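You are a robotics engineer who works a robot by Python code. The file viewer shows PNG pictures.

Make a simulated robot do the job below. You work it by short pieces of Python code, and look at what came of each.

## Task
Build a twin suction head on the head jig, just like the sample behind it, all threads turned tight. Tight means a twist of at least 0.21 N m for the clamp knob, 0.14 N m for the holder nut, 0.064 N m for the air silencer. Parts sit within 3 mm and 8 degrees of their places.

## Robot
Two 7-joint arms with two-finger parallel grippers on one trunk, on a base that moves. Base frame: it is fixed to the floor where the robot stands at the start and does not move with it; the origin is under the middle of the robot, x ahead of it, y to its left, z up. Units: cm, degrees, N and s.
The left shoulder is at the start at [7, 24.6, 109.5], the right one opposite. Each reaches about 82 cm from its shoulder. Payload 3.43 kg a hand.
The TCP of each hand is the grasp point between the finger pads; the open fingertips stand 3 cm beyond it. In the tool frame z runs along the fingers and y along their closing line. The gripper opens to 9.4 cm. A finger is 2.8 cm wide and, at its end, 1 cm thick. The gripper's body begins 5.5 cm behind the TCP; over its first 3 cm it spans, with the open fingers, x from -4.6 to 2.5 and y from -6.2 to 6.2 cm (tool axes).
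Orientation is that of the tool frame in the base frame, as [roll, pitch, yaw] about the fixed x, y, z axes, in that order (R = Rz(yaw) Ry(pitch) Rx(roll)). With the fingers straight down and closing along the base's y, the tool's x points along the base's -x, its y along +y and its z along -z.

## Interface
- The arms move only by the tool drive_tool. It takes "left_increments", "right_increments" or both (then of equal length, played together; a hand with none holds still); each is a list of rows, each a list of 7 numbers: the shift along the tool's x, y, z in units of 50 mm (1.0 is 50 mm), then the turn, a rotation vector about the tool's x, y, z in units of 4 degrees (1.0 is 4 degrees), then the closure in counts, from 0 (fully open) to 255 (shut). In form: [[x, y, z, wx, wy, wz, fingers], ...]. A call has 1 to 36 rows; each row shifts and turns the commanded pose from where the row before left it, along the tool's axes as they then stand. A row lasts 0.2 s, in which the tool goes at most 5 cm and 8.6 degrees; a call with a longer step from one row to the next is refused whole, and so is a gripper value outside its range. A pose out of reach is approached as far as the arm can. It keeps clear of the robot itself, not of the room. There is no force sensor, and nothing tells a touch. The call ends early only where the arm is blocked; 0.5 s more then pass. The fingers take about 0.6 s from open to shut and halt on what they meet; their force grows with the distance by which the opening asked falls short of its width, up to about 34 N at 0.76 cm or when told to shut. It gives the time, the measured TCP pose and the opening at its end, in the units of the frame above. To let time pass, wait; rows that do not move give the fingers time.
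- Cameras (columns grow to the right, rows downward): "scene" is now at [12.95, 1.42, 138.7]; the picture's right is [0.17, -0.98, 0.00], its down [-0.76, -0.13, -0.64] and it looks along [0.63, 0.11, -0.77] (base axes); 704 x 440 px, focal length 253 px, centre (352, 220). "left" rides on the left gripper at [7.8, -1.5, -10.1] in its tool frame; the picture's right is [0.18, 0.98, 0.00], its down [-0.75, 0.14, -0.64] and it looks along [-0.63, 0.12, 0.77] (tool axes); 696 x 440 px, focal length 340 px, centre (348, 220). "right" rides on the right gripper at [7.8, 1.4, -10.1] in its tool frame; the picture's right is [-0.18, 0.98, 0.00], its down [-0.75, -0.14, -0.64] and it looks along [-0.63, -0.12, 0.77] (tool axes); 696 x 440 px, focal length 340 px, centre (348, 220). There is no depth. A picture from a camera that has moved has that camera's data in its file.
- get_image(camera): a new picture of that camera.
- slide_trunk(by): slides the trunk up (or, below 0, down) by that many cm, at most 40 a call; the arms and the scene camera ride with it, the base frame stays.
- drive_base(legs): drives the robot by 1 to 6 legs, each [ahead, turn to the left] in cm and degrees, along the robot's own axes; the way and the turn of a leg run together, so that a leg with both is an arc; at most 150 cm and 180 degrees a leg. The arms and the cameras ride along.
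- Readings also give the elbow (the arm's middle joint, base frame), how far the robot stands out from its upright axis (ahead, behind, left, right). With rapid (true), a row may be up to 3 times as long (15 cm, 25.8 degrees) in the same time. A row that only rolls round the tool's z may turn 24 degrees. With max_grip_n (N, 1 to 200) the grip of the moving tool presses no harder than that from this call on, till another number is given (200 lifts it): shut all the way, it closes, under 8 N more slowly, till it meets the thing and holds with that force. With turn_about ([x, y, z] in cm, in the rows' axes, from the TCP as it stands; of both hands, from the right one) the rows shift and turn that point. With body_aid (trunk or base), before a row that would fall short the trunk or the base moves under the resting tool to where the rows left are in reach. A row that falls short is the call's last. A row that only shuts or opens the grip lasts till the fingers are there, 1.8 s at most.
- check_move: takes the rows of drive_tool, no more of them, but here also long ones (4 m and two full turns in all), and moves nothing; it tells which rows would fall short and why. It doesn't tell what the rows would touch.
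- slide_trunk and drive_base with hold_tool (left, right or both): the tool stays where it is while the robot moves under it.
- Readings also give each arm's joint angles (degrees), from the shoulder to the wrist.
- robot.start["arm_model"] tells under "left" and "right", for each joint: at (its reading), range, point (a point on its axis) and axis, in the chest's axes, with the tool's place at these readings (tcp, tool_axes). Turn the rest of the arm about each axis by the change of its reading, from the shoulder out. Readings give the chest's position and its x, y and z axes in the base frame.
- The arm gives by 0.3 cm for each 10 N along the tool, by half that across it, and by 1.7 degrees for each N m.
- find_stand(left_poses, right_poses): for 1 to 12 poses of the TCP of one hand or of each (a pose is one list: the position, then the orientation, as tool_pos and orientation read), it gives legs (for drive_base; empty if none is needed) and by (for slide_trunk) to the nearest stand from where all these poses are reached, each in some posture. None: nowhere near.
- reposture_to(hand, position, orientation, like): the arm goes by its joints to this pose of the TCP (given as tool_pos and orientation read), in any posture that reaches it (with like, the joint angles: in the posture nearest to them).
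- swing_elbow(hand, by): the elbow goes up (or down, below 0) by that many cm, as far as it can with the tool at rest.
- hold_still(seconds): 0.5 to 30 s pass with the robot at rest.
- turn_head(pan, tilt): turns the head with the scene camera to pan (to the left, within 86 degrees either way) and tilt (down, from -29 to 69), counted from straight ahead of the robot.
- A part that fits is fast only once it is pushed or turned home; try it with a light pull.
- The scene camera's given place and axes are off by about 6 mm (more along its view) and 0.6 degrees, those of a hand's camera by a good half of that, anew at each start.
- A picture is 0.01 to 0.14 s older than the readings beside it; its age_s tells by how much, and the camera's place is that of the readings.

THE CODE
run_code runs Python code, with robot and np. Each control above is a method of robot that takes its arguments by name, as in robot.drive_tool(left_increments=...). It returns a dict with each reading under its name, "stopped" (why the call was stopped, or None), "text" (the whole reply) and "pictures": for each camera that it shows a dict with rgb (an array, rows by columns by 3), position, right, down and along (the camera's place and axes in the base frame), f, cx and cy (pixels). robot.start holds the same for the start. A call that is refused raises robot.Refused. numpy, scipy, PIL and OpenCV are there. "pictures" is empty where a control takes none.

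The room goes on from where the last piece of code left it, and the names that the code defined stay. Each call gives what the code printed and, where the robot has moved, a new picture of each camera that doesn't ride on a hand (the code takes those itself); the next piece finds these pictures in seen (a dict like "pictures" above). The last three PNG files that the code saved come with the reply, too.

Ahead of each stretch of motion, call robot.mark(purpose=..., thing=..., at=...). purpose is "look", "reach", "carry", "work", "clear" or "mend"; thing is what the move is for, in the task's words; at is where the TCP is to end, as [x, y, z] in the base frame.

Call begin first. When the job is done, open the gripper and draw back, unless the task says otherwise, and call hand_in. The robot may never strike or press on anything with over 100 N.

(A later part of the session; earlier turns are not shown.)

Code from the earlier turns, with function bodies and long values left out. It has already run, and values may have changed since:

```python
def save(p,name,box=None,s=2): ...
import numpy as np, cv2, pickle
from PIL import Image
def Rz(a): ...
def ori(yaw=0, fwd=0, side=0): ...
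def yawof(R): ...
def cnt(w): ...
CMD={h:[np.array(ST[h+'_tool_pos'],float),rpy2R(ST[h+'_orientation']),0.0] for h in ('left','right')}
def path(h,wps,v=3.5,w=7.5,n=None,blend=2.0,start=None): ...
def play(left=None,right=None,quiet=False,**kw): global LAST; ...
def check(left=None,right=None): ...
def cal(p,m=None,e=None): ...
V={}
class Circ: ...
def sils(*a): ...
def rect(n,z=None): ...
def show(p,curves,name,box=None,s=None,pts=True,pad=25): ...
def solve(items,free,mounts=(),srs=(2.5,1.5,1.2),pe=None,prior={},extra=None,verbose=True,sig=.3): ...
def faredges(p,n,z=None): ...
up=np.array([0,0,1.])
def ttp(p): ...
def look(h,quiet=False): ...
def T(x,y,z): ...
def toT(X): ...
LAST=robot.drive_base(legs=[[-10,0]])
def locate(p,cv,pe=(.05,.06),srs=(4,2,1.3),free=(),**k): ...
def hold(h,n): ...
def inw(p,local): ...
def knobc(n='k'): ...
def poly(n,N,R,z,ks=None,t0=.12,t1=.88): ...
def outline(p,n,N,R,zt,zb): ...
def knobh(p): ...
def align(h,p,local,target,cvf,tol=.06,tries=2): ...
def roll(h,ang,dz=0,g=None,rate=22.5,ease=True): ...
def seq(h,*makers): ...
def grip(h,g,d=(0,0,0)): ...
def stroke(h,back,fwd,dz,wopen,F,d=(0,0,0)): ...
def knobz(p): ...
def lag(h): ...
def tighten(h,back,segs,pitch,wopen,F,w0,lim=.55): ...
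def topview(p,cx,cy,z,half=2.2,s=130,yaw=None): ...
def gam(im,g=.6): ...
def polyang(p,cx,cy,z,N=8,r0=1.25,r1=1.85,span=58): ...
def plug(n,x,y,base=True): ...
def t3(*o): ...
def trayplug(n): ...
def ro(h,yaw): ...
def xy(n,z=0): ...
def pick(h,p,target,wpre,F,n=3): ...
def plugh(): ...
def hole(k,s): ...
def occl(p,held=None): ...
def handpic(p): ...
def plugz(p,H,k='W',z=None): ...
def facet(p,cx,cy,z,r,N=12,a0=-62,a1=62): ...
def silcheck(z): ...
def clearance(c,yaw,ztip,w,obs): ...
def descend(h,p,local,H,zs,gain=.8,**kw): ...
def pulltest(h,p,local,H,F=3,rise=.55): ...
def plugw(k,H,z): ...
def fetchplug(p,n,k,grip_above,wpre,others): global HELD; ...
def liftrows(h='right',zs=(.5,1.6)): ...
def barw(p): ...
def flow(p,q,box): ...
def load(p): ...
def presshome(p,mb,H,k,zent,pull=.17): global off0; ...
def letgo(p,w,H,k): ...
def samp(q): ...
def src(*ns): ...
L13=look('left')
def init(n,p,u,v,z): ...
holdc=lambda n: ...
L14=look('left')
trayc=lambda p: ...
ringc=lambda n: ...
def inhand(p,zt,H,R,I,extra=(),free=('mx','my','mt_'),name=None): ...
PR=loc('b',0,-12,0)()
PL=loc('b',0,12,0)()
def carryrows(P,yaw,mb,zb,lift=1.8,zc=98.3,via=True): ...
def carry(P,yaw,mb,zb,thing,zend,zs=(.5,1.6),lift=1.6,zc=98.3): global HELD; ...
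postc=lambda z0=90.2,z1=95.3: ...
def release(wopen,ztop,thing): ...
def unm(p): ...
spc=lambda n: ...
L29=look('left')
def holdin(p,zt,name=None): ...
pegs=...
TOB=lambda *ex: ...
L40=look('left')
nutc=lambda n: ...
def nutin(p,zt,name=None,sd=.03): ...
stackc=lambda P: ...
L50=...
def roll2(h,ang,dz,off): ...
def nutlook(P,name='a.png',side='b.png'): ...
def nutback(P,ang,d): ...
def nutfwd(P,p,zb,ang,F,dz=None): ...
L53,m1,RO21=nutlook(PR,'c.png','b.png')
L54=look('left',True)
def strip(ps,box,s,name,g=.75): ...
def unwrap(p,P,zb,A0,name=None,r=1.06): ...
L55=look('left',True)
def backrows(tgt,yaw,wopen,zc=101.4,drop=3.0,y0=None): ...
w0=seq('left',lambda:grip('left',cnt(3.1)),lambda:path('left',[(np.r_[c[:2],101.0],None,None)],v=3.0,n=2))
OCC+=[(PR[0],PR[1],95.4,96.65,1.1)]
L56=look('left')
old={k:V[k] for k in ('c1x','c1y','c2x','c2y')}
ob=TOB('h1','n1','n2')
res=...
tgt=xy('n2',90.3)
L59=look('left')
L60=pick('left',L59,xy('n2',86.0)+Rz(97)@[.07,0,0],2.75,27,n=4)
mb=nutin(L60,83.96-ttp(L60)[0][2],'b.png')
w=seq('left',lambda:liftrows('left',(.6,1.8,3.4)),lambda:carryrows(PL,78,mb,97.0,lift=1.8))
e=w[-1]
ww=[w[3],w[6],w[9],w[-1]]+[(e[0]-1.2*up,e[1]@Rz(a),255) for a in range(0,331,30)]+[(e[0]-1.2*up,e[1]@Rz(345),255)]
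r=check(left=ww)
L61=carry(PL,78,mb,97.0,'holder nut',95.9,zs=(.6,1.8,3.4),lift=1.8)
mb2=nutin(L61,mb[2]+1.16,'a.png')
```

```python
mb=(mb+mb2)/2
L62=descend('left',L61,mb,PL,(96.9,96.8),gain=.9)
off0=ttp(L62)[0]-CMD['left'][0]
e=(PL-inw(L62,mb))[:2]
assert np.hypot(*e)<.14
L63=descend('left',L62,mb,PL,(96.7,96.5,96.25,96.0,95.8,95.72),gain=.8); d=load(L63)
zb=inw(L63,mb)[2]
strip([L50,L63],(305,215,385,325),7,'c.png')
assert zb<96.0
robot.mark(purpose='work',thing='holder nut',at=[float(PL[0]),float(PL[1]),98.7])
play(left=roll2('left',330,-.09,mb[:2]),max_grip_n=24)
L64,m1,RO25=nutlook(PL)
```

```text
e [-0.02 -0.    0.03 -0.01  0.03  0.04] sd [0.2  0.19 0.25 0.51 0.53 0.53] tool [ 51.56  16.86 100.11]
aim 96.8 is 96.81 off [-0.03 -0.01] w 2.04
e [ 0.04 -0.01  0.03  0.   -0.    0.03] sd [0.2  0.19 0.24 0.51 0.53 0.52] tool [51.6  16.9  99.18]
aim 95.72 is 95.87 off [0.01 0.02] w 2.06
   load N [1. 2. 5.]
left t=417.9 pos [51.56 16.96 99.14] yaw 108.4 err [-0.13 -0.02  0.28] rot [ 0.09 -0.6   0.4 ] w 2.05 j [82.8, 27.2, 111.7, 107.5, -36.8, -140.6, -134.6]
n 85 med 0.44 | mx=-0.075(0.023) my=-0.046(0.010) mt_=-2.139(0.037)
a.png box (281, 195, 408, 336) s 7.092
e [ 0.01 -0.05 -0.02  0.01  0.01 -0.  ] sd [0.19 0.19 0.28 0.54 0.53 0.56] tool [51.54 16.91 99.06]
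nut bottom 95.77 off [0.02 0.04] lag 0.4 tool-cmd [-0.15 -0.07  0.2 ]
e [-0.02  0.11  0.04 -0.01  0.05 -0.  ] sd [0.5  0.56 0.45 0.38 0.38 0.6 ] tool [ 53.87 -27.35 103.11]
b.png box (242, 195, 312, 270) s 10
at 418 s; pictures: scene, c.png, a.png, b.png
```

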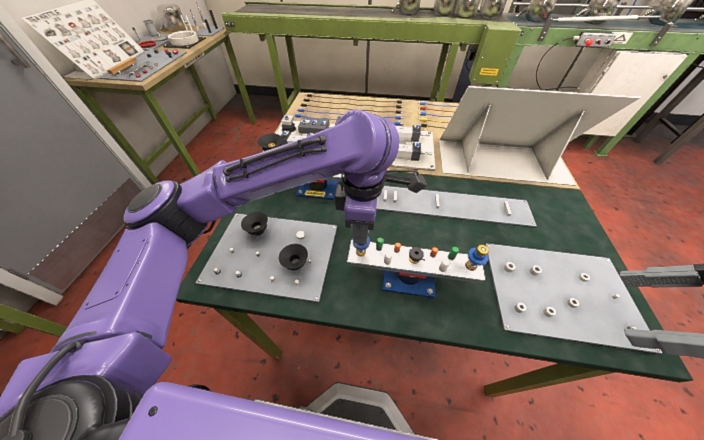

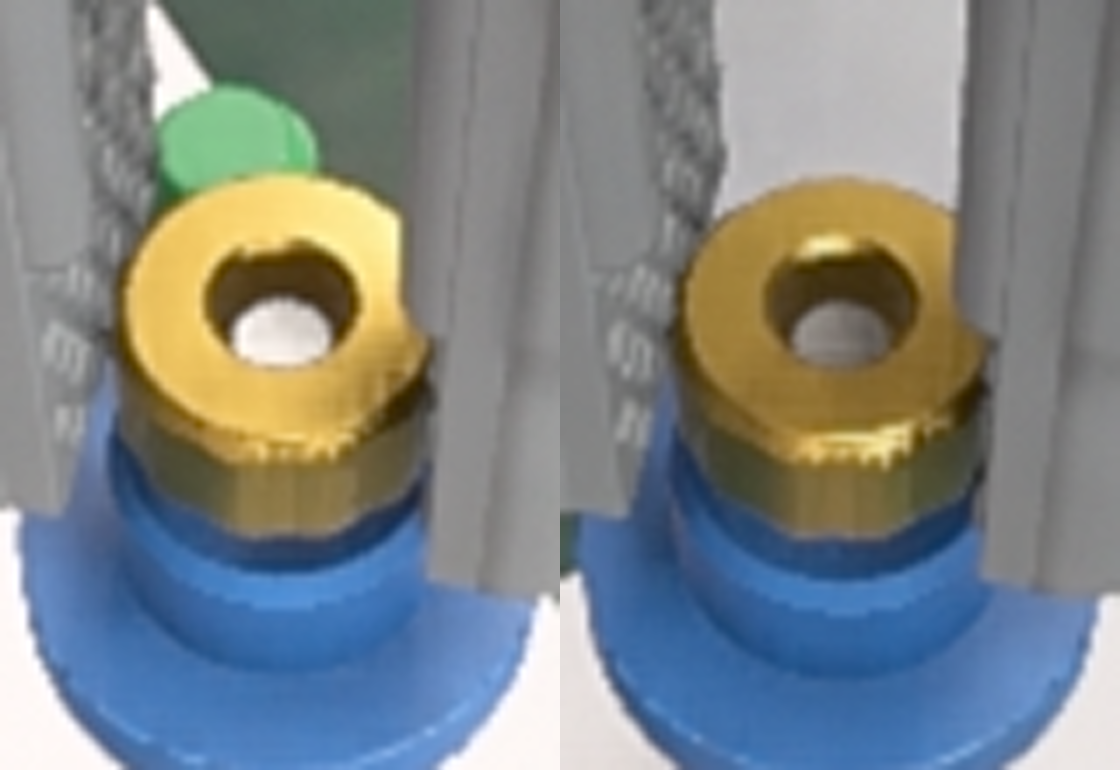

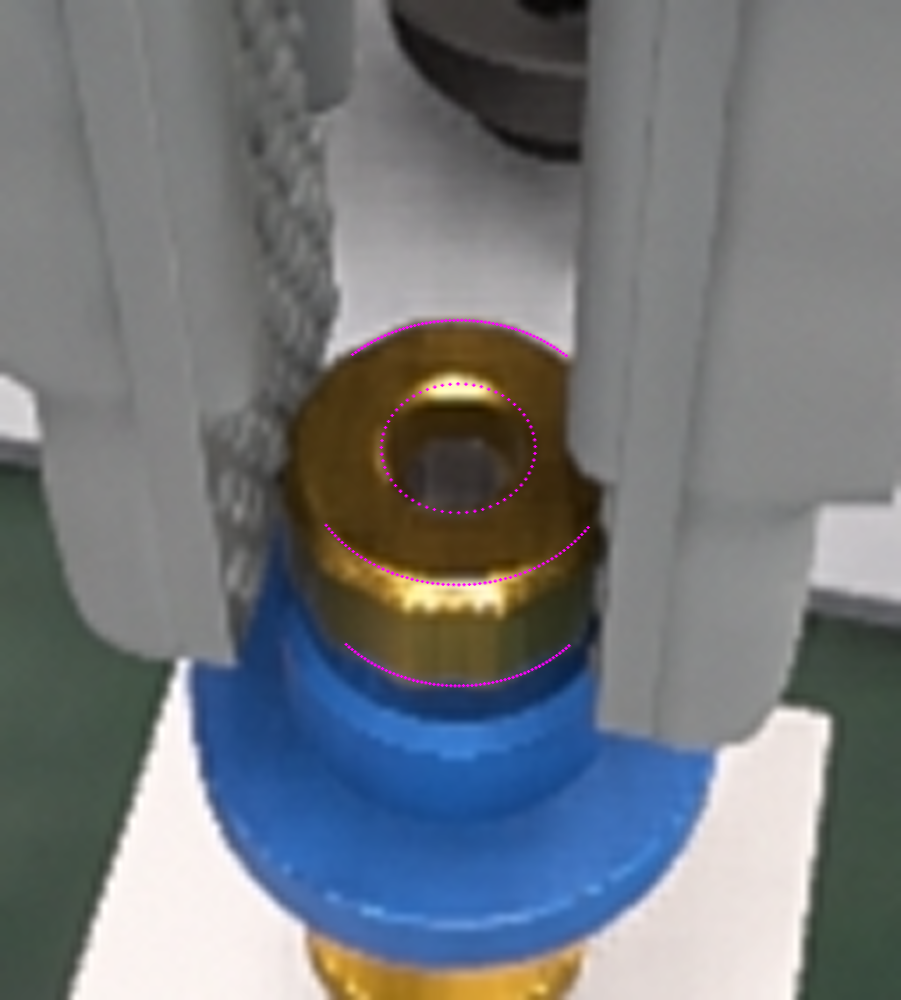

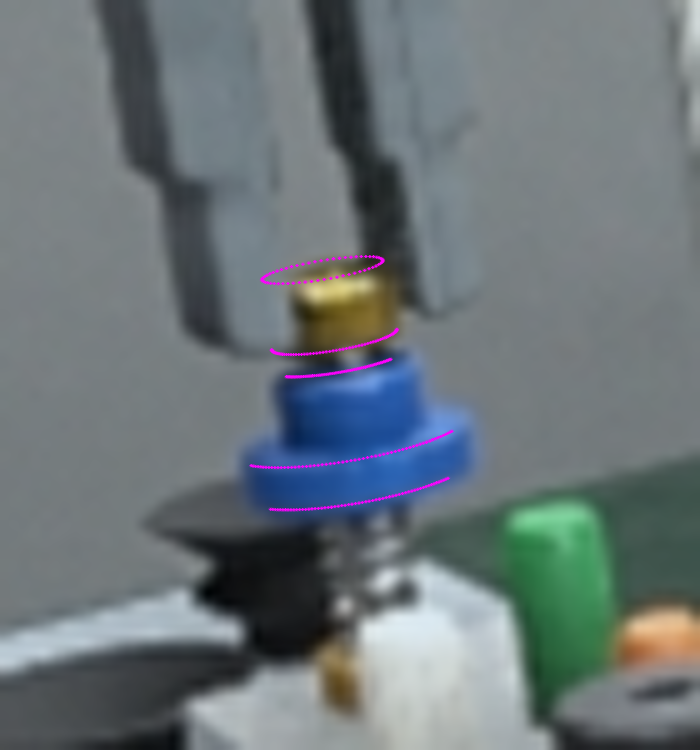

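```python
p=nutback(PL,330,(.0,-.08,.19)); nutfwd(PL,p,95.77,330,22)
L65=look('left',True); locate(L65,barw(L65),verbose=False,srs=(3,1.3)); RO26=look('right',True)
p=nutback(PL,330,(0,0,0)); nutfwd(PL,p,95.77-.115,330,22)
L66=look('left',True); locate(L66,barw(L66),verbose=False,srs=(3,1.3)); RO27=look('right',True)
strip([L64,L65,L66,L53],(315,230,375,305),7,'a.png'); strip([RO25,RO26,RO27],(258,210,296,252),12,'b.png',1)
```

```text
e [-0.01 -0.08  0.   -0.03  0.02  0.03] sd [0.2  0.19 0.24 0.52 0.53 0.52] tool [51.57 16.91 98.99]
   correction [ 0.05 -0.09  0.05]
left t=426.4 pos [51.6  16.86 98.93] yaw 108.3 err [-0.13  0.03 -0.05] rot [ 0.16 -0.16  0.3 ] w 2.11 j [83.0, 26.8, 111.4, 107.1, -36.3, -141.0, -134.4]
e [ 0.01 -0.03  0.04  0.03  0.    0.  ] sd [0.18 0.18 0.28 0.54 0.53 0.56] tool [51.57 16.86 98.91]
e [-0.07 -0.02 -0.01 -0.01  0.05  0.04] sd [0.19 0.19 0.24 0.52 0.53 0.52] tool [51.63 16.76 98.95]
   correction [-0.01  0.06 -0.03]
left t=435.1 pos [51.62 16.87 98.86] yaw 108.0 err [-0.11 -0.    0.02] rot [-0.   -0.32  0.  ] w 2.07 j [81.7, 27.0, 112.0, 107.5, -37.6, -140.7, -135.1]
e [-0.01 -0.04  0.03  0.02  0.01  0.01] sd [0.18 0.18 0.28 0.54 0.53 0.56] tool [51.58 16.81 98.86]
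at 435 s; pictures: scene, a.png, b.png
```

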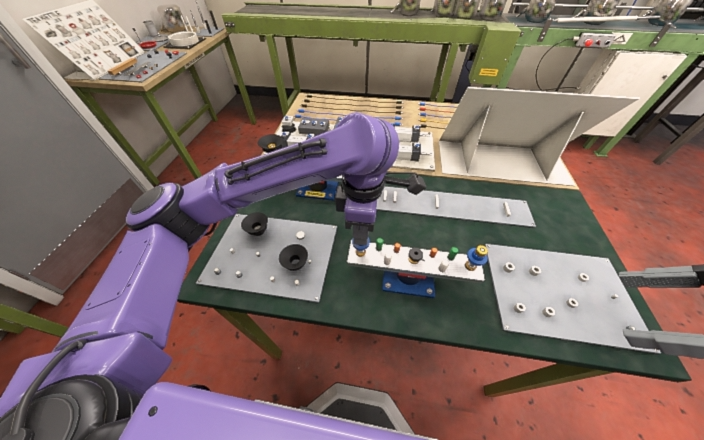

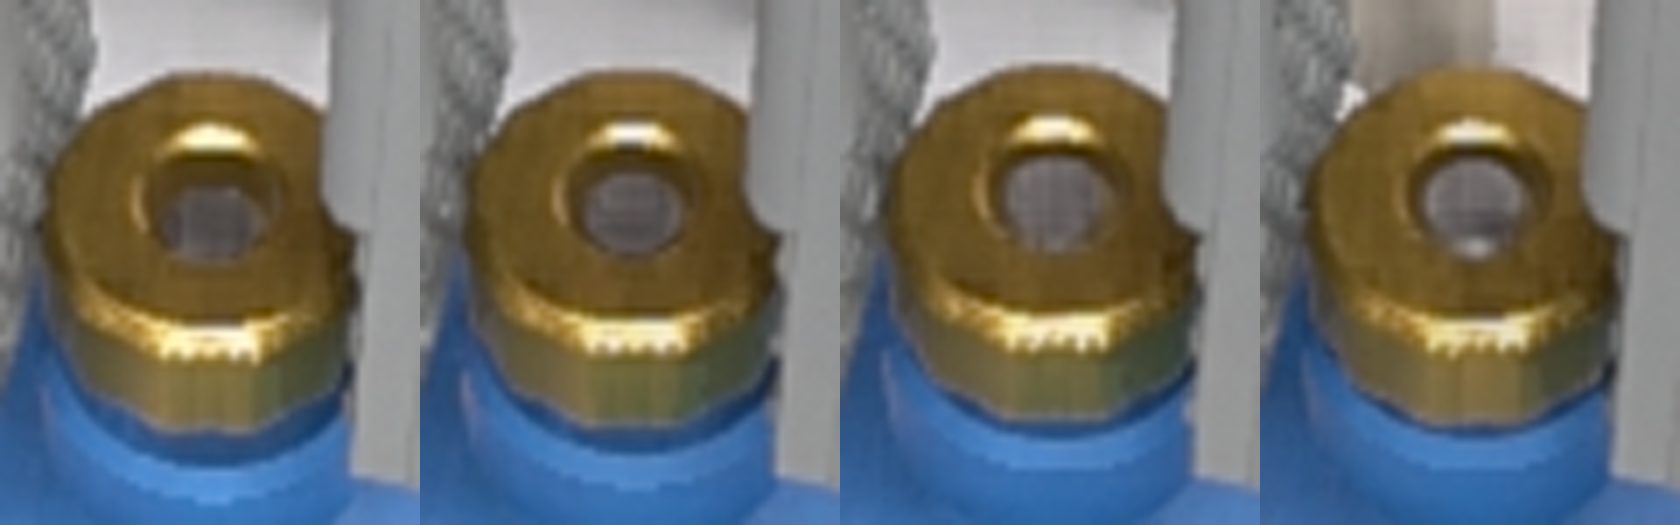

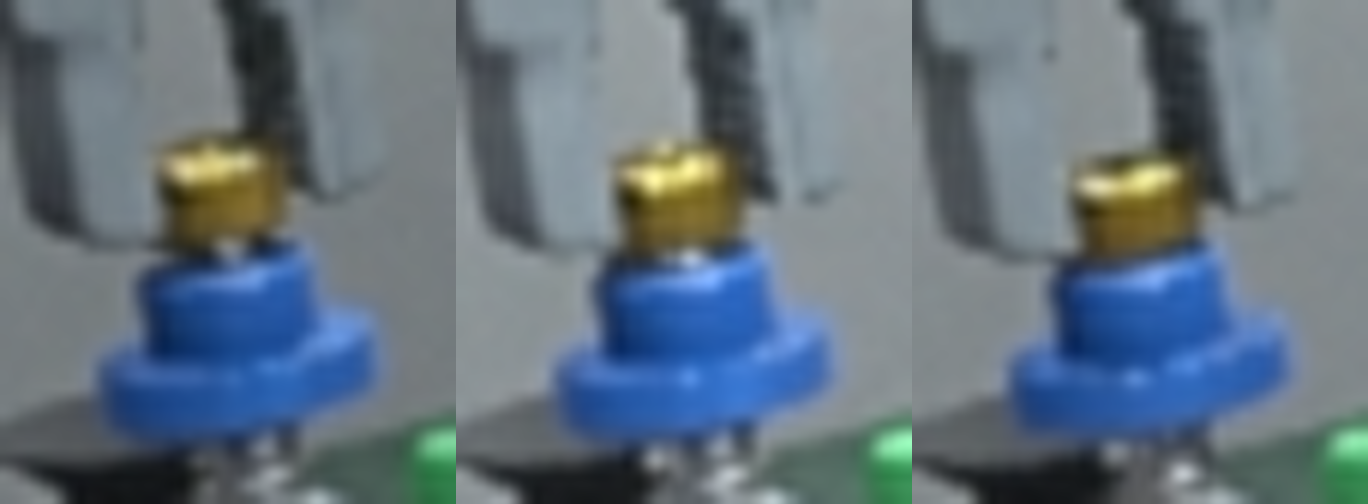

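```python
p=nutback(PL,330,(0,0,0)); nutfwd(PL,p,95.58,330,27)
L67=look('left',True); locate(L67,barw(L67),verbose=False,srs=(3,1.3)); print('lag',lag('left'))
strip([L66,L67,L54,L55],(315,230,375,305),7,'a.png')
for p,z in ((L65,95.67),(L66,95.56),(L67,95.45)): facet(p,PL[0],PL[1],z,1.04,a0=-50,a1=50)
print([l for l in LAST['text'].split('\n') if 'allow' in l])
```

```text
e [-0.09 -0.05  0.02 -0.    0.06  0.04] sd [0.19 0.19 0.23 0.52 0.53 0.53] tool [51.44 16.87 98.78]
   correction [ 0.18 -0.05  0.07]
left t=443.4 pos [51.58 16.82 98.78] yaw 108.3 err [-0.3  -0.01  0.  ] rot [-0.1  -0.03  0.3 ] w 2.05 j [81.9, 26.9, 111.6, 107.1, -37.6, -140.3, -135.3]
e [-0.02 -0.06  0.02  0.    0.02  0.  ] sd [0.18 0.19 0.28 0.54 0.53 0.56] tool [51.62 16.8  98.77]
lag 0.2999999999999545
  facet world 25.7 in grip 7.5 amp 0.0120 rms 0.0101
  facet world 26.0 in grip 7.9 amp 0.0061 rms 0.0081
  facet world 21.2 in grip 2.9 amp 0.0074 rms 0.0133
["left joints allow a turn about the tool's z of: [50.0, -360.0]"]
at 443 s; pictures: scene, a.png
```

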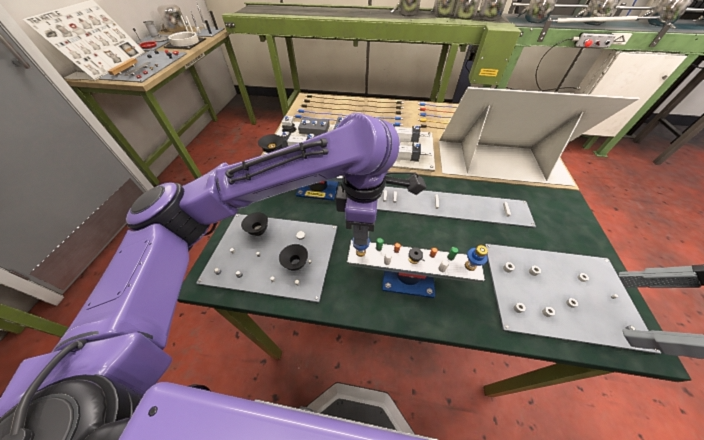

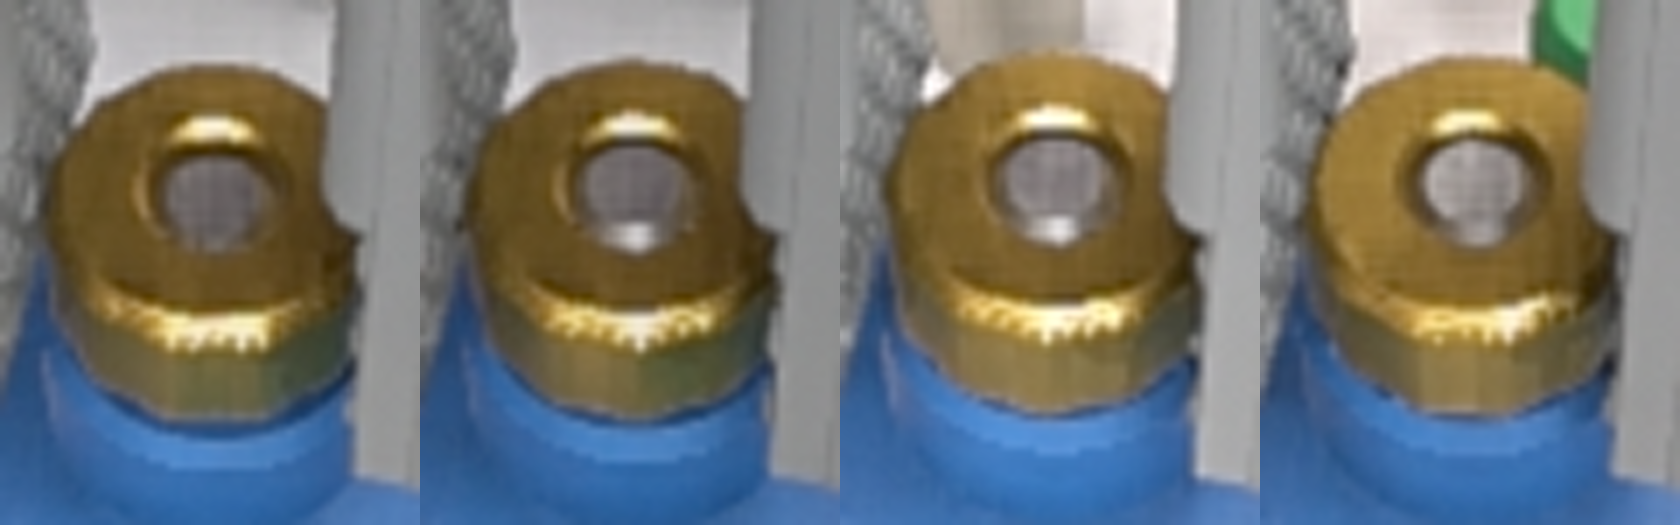

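```python
play(left=roll('left',7)+[(CMD['left'][0],CMD['left'][1]@Rz(15),255)],max_grip_n=29)
L68=look('left',True); locate(L68,barw(L68),verbose=False,srs=(3,1.3)); print('lag',lag('left'),yawof(ttp(L67)[1]),yawof(ttp(L68)[1]))
c=cal(L67)['position']; A0=np.degrees(np.arctan2(c[1]-PL[1],c[0]-PL[0]))-7
Image.fromarray(np.vstack([unwrap(L66,PL,95.56,A0),unwrap(L67,PL,95.43,A0),unwrap(L68,PL,95.43,A0)])).save('a.png')
strip([L67,L68],(315,230,375,305),10,'b.png')
```

```text
left t=444.5 pos [51.57 16.95 98.71] yaw 93.2 err [-0.31  0.12 -0.07] rot [-0.09 -0.21  0.2 ] w 2.07 j [79.6, 26.3, 114.1, 107.4, -36.5, -144.1, -147.5]
e [-0.03 -0.04  0.04  0.01  0.03  0.01] sd [0.19 0.18 0.28 0.54 0.54 0.55] tool [51.58 16.88 98.76]
lag 0.20017453314670774 108.2549130180921 93.25313560607512
at 444 s; pictures: scene, a.png, b.png
```

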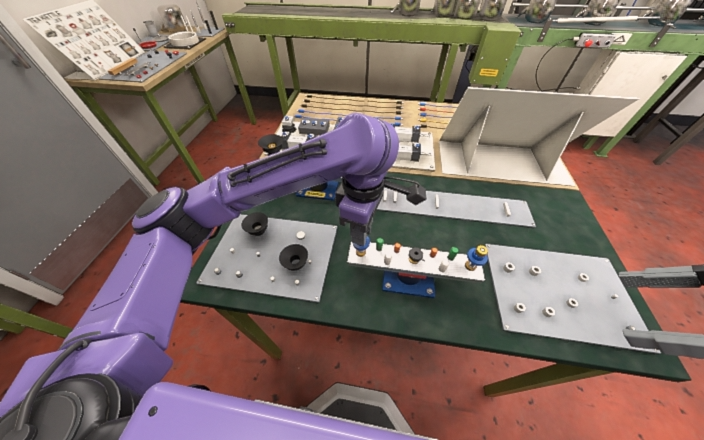

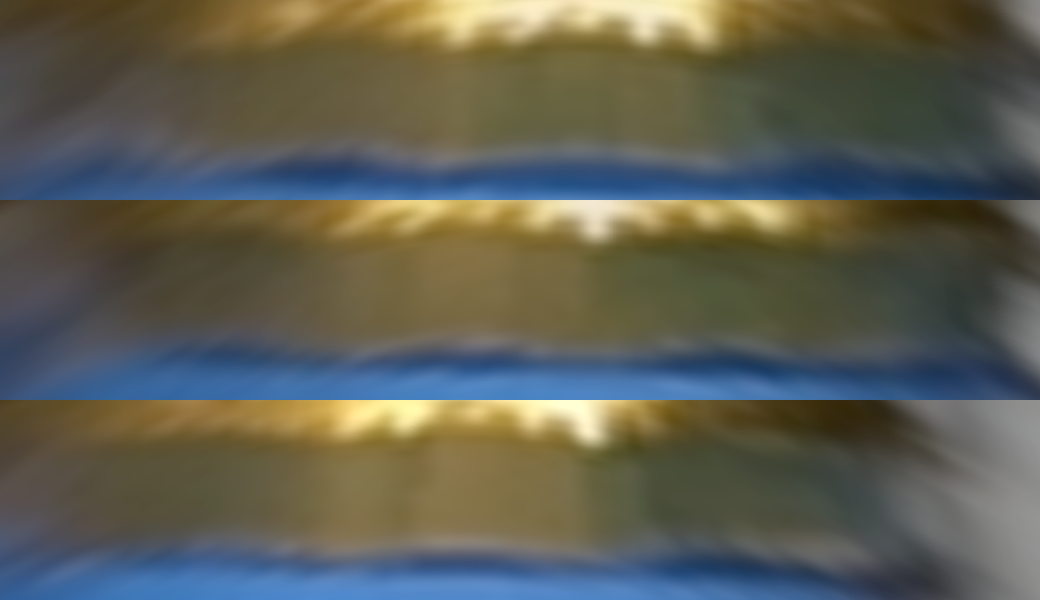

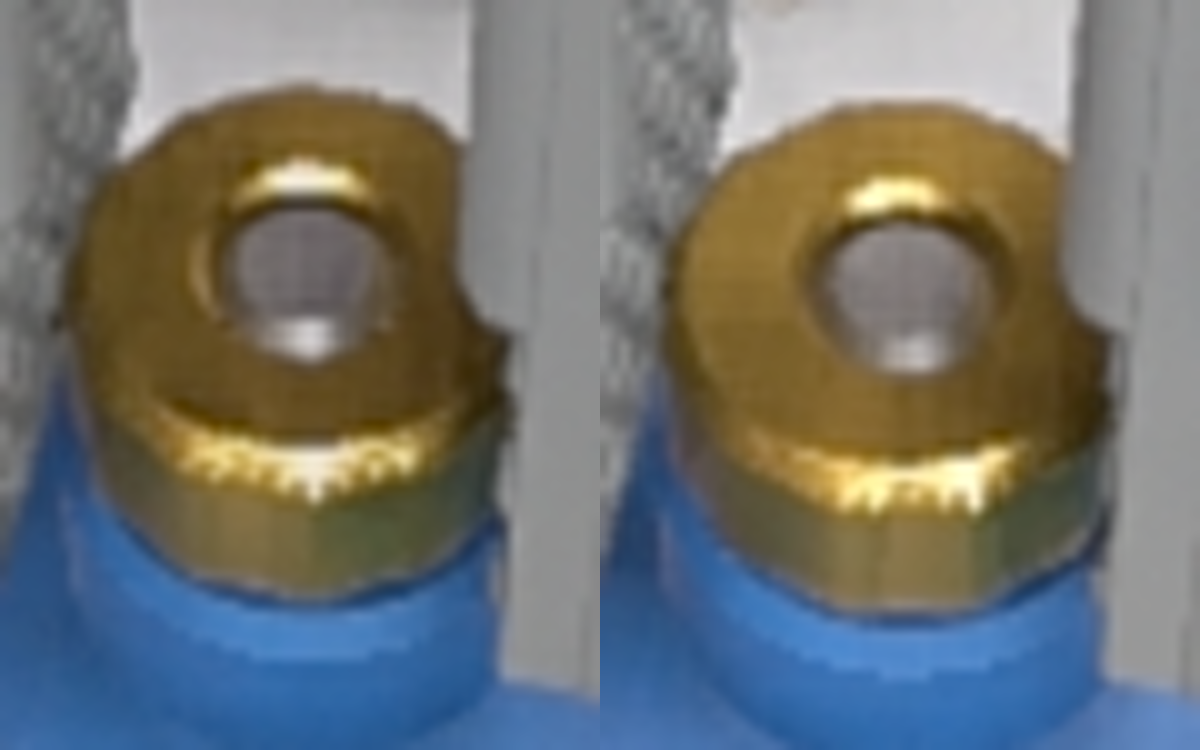

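```python
V.update(old)
it=[(p,Circ(n+'x',n+'y','c1T','cRR')) for p in (L13,L29,L40,L59,L14,L56) for n in ('c1','c2')]
solve([i for i in it if not (i[0] in (L13,L29,L40,L14,L56) and False)],['c1x','c1y','c2x','c2y','c1T','cRR'],srs=(2,1.2))
c=CMD['left'][0]
tgt=xy('c2',88.1)
w0=seq('left',lambda:grip('left',cnt(3.3)),lambda:path('left',[(np.r_[c[:2],101.0],None,None)],v=3.0,n=2))
w=seq('left',lambda:w0,lambda:backrows(tgt,-110,8.4,zc=101.2,drop=3.5,y0=yawof(CMD['left'][1])-360),lambda:hold('left',1))
n0=len(w0); w=w[:n0]+[(p,R,max(cnt(8.4),cnt(3.3)-(i+1)*14)) for i,(p,R,g) in enumerate(w[n0:])]
print(np.round([np.r_[toT(q[0]),yawof(q[1]),q[2]] for q in w],1)[::2],len(w)); r=check(left=w)
assert 'every row is in reach' in r['text']
robot.mark(purpose='clear',thing='holder nut',at=[float(c[0]),float(c[1]),101.0]); play(left=w0,quiet=True)
OCC+=[(PL[0],PL[1],95.4,96.65,1.1)]; HELD=None
robot.mark(purpose='reach',thing='suction cup',at=[float(x) for x in tgt])
play(left=w[n0:])
L69=look('left'); locate(L69,trayc(L69)+[Circ('c1x','c1y','c1T','cRR'),Circ('c2x','c2y','c1T','cRR')]); print('to go',tgt-ttp(L69)[0])
save(L69,'a.png',s=2.5); RO28=look('right',True); save(RO28,'c.png',box=(240,180,440,360),s=5)
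```

```text
Traceback (most recent call last):
  File "code149", line 3, in <module>
    solve([i for i in it if not (i[0] in (L13,L29,L40,L14,L56) and False)],['c1x','c1y','c2x','c2y','c1T','cRR'],srs=(2,1.2))
                                 ^^^^^^^^^^^^^^^^^^^^^^^^^^^^^
ValueError: The truth value of an array with more than one element is ambiguous. Use a.any() or a.all()
at 444 s; pictures: none, as the robot has not moved
```

```python
solve(it,['c1x','c1y','c2x','c2y','c1T','cRR'],srs=(2,1.2))
c=CMD['left'][0]
tgt=xy('c2',88.1)
w0=seq('left',lambda:grip('left',cnt(3.3)),lambda:path('left',[(np.r_[c[:2],101.0],None,None)],v=3.0,n=2))
w=seq('left',lambda:w0,lambda:backrows(tgt,-110,8.4,zc=101.2,drop=3.5,y0=yawof(CMD['left'][1])-360),lambda:hold('left',1))
n0=len(w0); w=w[:n0]+[(p,R,max(cnt(8.4),cnt(3.3)-(i+1)*14)) for i,(p,R,g) in enumerate(w[n0:])]
print(np.round([np.r_[toT(q[0]),yawof(q[1]),q[2]] for q in w],1)[::2],len(w)); r=check(left=w)
assert 'every row is in reach' in r['text']
robot.mark(purpose='clear',thing='holder nut',at=[float(c[0]),float(c[1]),101.0]); play(left=w0,quiet=True)
OCC+=[(PL[0],PL[1],95.4,96.65,1.1)]; HELD=None
robot.mark(purpose='reach',thing='suction cup',at=[float(x) for x in tgt])
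play(left=w[n0:])
L69=look('left'); locate(L69,trayc(L69)+[Circ('c1x','c1y','c1T','cRR'),Circ('c2x','c2y','c1T','cRR')]); print('to go',tgt-ttp(L69)[0])
save(L69,'a.png',s=2.5); RO28=look('right',True); save(RO28,'c.png',box=(240,180,440,360),s=5)
```

```text
n 357 med 0.25 | c1x=45.460(0.006) c1y=31.491(0.006) c2x=49.617(0.007) c2y=46.654(0.005) c1T=86.663(0.005) cRR=3.498(0.003)
[[   0.3   11.9   98.8   93.   165.5]
 [   0.3   11.9  101.    93.   165.5]
 [   0.6   13.6  101.1  101.9  137.5]
 [   1.3   16.5  101.1  117.4  109.5]
 [   2.    19.3  101.   132.9   81.5]
 [   2.6   21.9  100.3  148.4   53.5]
 [   3.2   24.5   99.6  163.9   27.1]
 [   3.8   27.2   98.8  179.4   27.1]
 [   4.4   29.8   98.1 -165.2   27.1]
 [   5.    32.5   97.4 -149.7   27.1]
 [   5.6   35.1   96.7 -134.2   27.1]
 [   6.5   38.7   93.9 -118.7   27.1]
 [   7.    41.1   89.3 -110.    27.1]
 [   7.    41.1   88.1 -110.    27.1]] 27
every row is in reach
left t=450.9 pos [49.59 46.73 87.97] yaw -109.8 err [-0.03  0.08 -0.13] rot [-0.16 -0.15  0.2 ] w 8.35 j [84.6, 69.1, 92.4, 103.4, -58.8, -106.1, -58.2]
left #211 tool [49.52 46.77 87.95] yaw -109.83 tilt [-0.16 -0.18] | minus cmd [-0.09  0.12 -0.15] cam-reading [-0.13  0.09 -0.04]
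n 133 med 0.14 | 
e [ 0.   -0.06 -0.05 -0.02 -0.05 -0.02] sd [0.15 0.15 0.13 0.52 0.38 0.4 ] tool [49.53 46.71 87.9 ]
to go [ 0.09 -0.06  0.2 ]
at 451 s; pictures: scene, a.png, c.png
```

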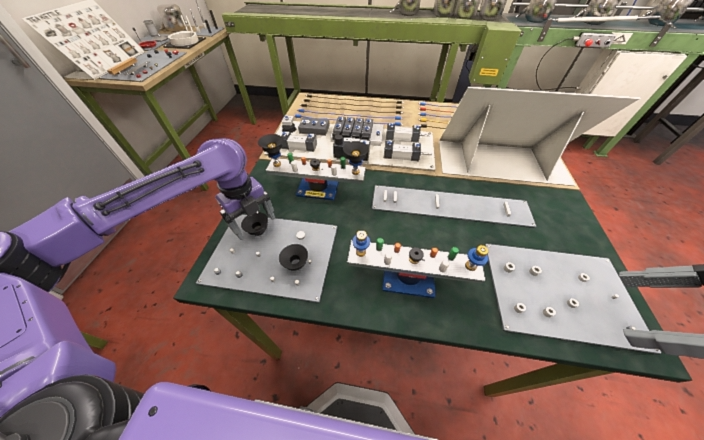

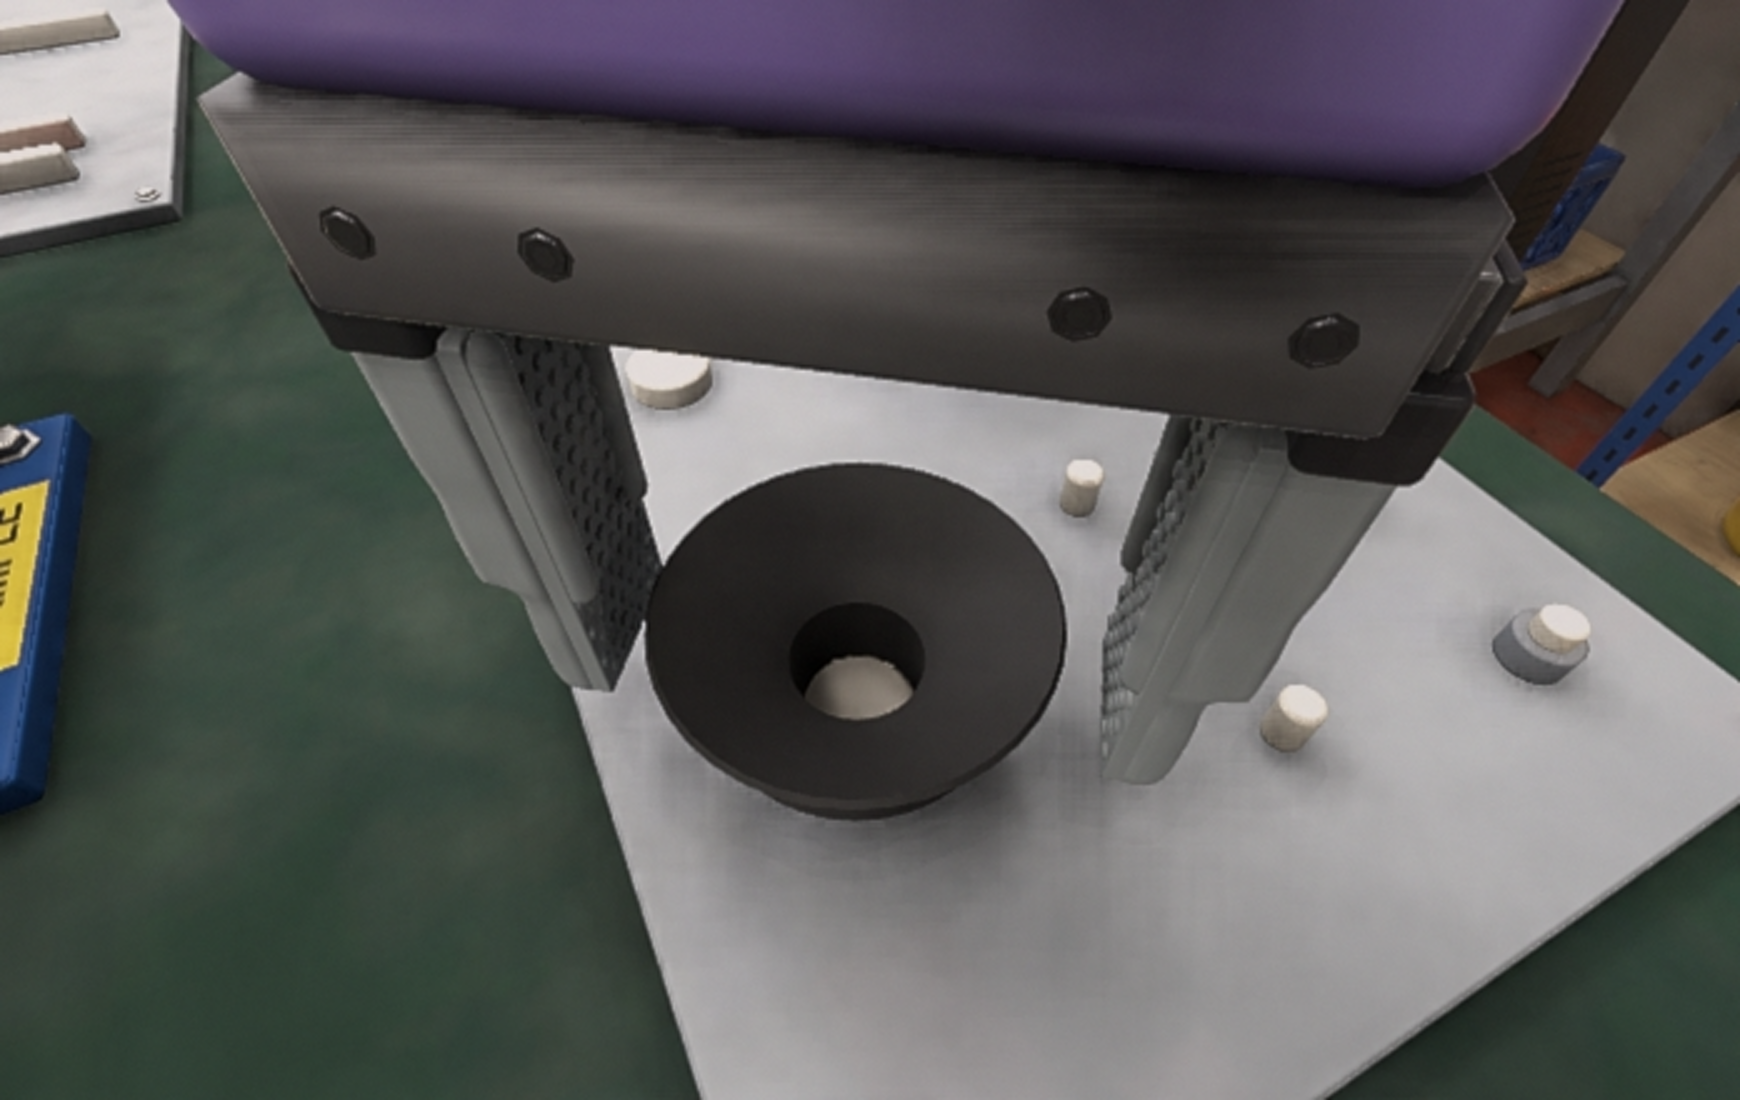

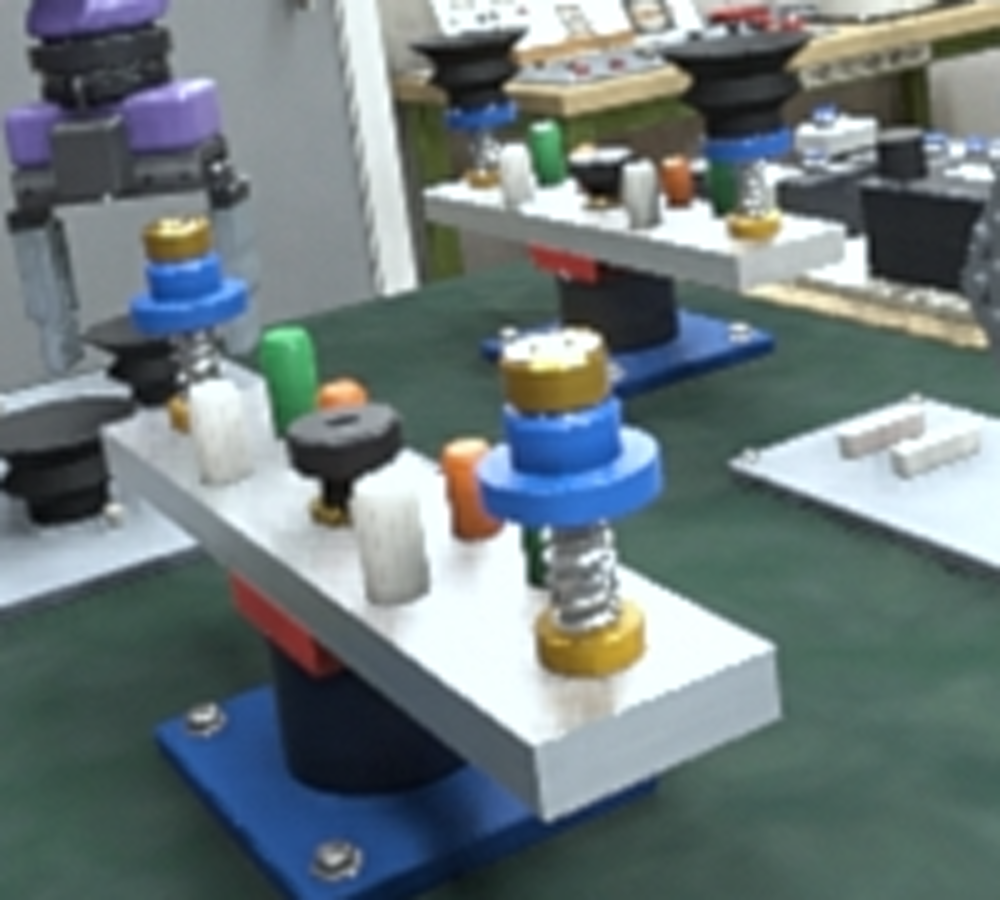

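```python
def close(d,F,wpre):
    c=CMD['left']; w=[(c[0]+np.array(d),c[1],cnt(wpre)),(c[0]+np.array(d),c[1],255)]
    play(left=w,max_grip_n=F)
close((tgt-ttp(L69)[0])*[.8,.8,0],24,7.7)
L70=look('left'); locate(L70,trayc(L70)+[Circ('c1x','c1y','c1T','cRR')])
V.update(bR=1.2,bD=1.5)
def cupin(p,zt,name=None,free=(),sd=.04):
    q=handpic(p); V.update(mx=0.,my=0.,mt_=zt,fx_=0.,fy_=0.)
    cv=[Circ('mx','my','mt_',3.5,110,250),Circ('mx','my',lambda:V['mt_']-.1,3.5,35,70),Circ('mx','my',lambda:V['mt_']-.1,3.5,-70,-35),Circ('fx_','fy_',lambda:V['mt_']-V['bD'],'bR')]
    solve([(q,c) for c in cv],['mx','my','mt_']+(list(free) if free else ['fx_','fy_']),srs=(5,2.5,1.3),prior={'mt_':(zt,sd)})
    if name: show(q,cv,name,pad=25)
    return cv
zt=86.66-ttp(L70)[0][2]; print(zt)
q=handpic(L70); V.update(mx=0.,my=0.,mt_=zt)
cv=[Circ('mx','my','mt_',3.5,110,250),Circ('mx','my',lambda:V['mt_']-.1,3.5,35,70),Circ('mx','my',lambda:V['mt_']-.1,3.5,-70,-35),Circ('mx','my',lambda:V['mt_']-V['bD'],'bR')]
solve([(q,c) for c in cv],['mx','my','mt_','bD','bR'],srs=(5,2.5,1.3),prior={'mt_':(zt,.04)})
im=show(q,cv+[Circ('mx','my',lambda:V['mt_']-3.86,'bR',90,270)],None,pad=25); Image.fromarray(gam(im,.6)).save('a.png')
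```

```text
left t=452.5 pos [49.51 46.67 88.04] yaw -109.8 err [-0.18  0.06 -0.06] rot [-0.16 -0.15  0.2 ] w 6.84 j [84.7, 68.9, 92.3, 103.4, -58.7, -106.2, -58.0]
left #213 tool [49.53 46.61 87.99] yaw -109.93 tilt [-0.2  -0.18] | minus cmd [-0.15  0.01 -0.11] cam-reading [ 0.04 -0.11 -0.1 ]
n 76 med 0.06 | 
e [ 0.05 -0.01 -0.05  0.02 -0.04 -0.01] sd [0.18 0.17 0.2  0.54 0.54 0.44] tool [49.59 46.61 87.94]
-1.2786068799332355
n 171 med 0.16 | mx=0.007(0.007) my=-0.016(0.004) mt_=-1.343(0.014) bD=1.539(0.018) bR=1.246(0.007)
at 453 s; pictures: scene, a.png
```

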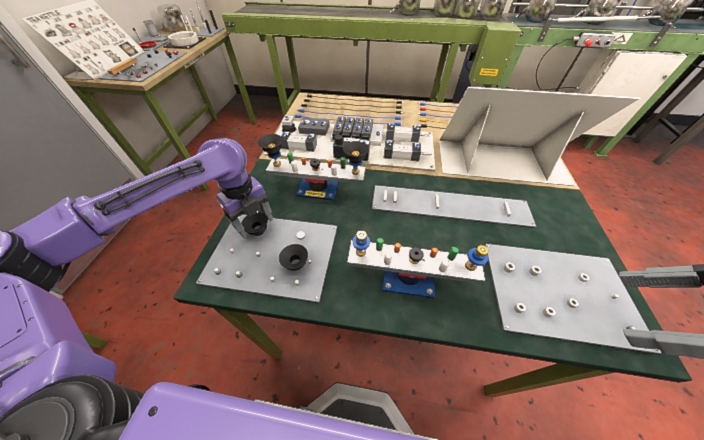

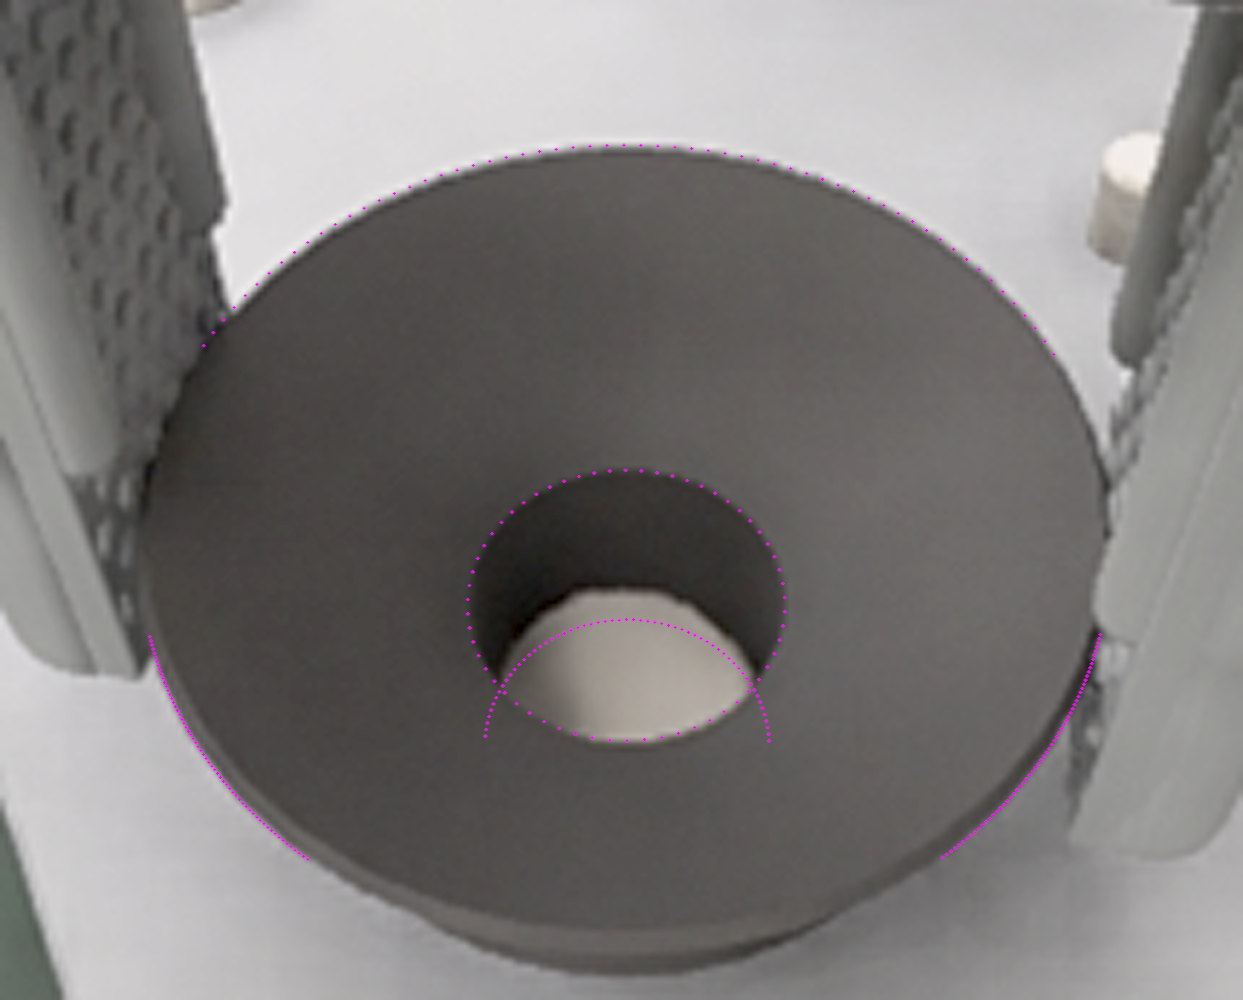

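```python
mb=np.array([V['mx'],V['my'],82.8-ttp(L70)[0][2]]); zt=V['mt_']
L71=carry(PR,-75,mb,97.1,'suction cup',94.13,zs=(.6,2.0),lift=2.2,zc=98.4)
assert L71['w']>6.5
HELD=(zt-2.3,zt,3.5)
cv=cupin(L71,zt,None,sd=.02); im=show(handpic(L71),cv+[Circ('fx_','fy_',mb[2],'bR',90,270)],None,pad=25); Image.fromarray(gam(im,.6)).save('a.png')
locate(L71,barw(L71)); print('to go',PR-inw(L71,mb))
RO29=look('right',True); locate(RO29,rect('b')+faredges(RO29,'bt','rtz'),pe=(.08,.1))
q=inw(L71,mb)
cupside=lambda q:sils(q[0],q[1],q[2],q[2]+.9,1.7)+[Circ(q[0],q[1],q[2],1.7,-90,90),Circ(q[0],q[1],q[2]+3.86,3.5),Circ(q[0],q[1],q[2]+1.85,2.8,-100,100)]
im=show(RO29,cupside(q)+stackc(PR)+sils(PR[0],PR[1],95.45,96.5,1.06),None,pad=20); Image.fromarray(gam(im,.7)).save('b.png'); save(L71,'c.png',s=2.5)
```

```text
left t=457.2 pos [ 58.66  -5.99 102.2 ] yaw -75.2 err [-0.11  0.1  -0.04] rot [ 0.01 -0.41 -0.2 ] w 6.84 j [111.4, -19.1, 85.3, 55.9, -30.5, -111.9, 19.6]
left #214 tool [ 58.68  -6.02 102.17] yaw -75.21 tilt [-0.04 -0.42] | minus cmd [-0.09  0.07 -0.07] cam-reading [ 0.04 -0.07 -0.05]
n 170 med 0.14 | mx=0.006(0.007) my=-0.009(0.005) mt_=-1.349(0.012) fx_=0.020(0.013) fy_=-0.022(0.009)
n 63 med 0.19 | 
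e [-0.02 -0.08  0.02 -0.06  0.03 -0.02] sd [0.22 0.21 0.33 0.53 0.53 0.57] tool [ 58.65  -6.12 102.2 ]
to go [  0.08   0.04 -97.06]
n 204 med 0.10 | 
e [-0.03  0.07  0.03  0.02  0.07 -0.01] sd [0.5  0.55 0.44 0.37 0.37 0.6 ] tool [ 53.92 -27.37 103.12]
at 457 s; pictures: scene, a.png, b.png, c.png
```

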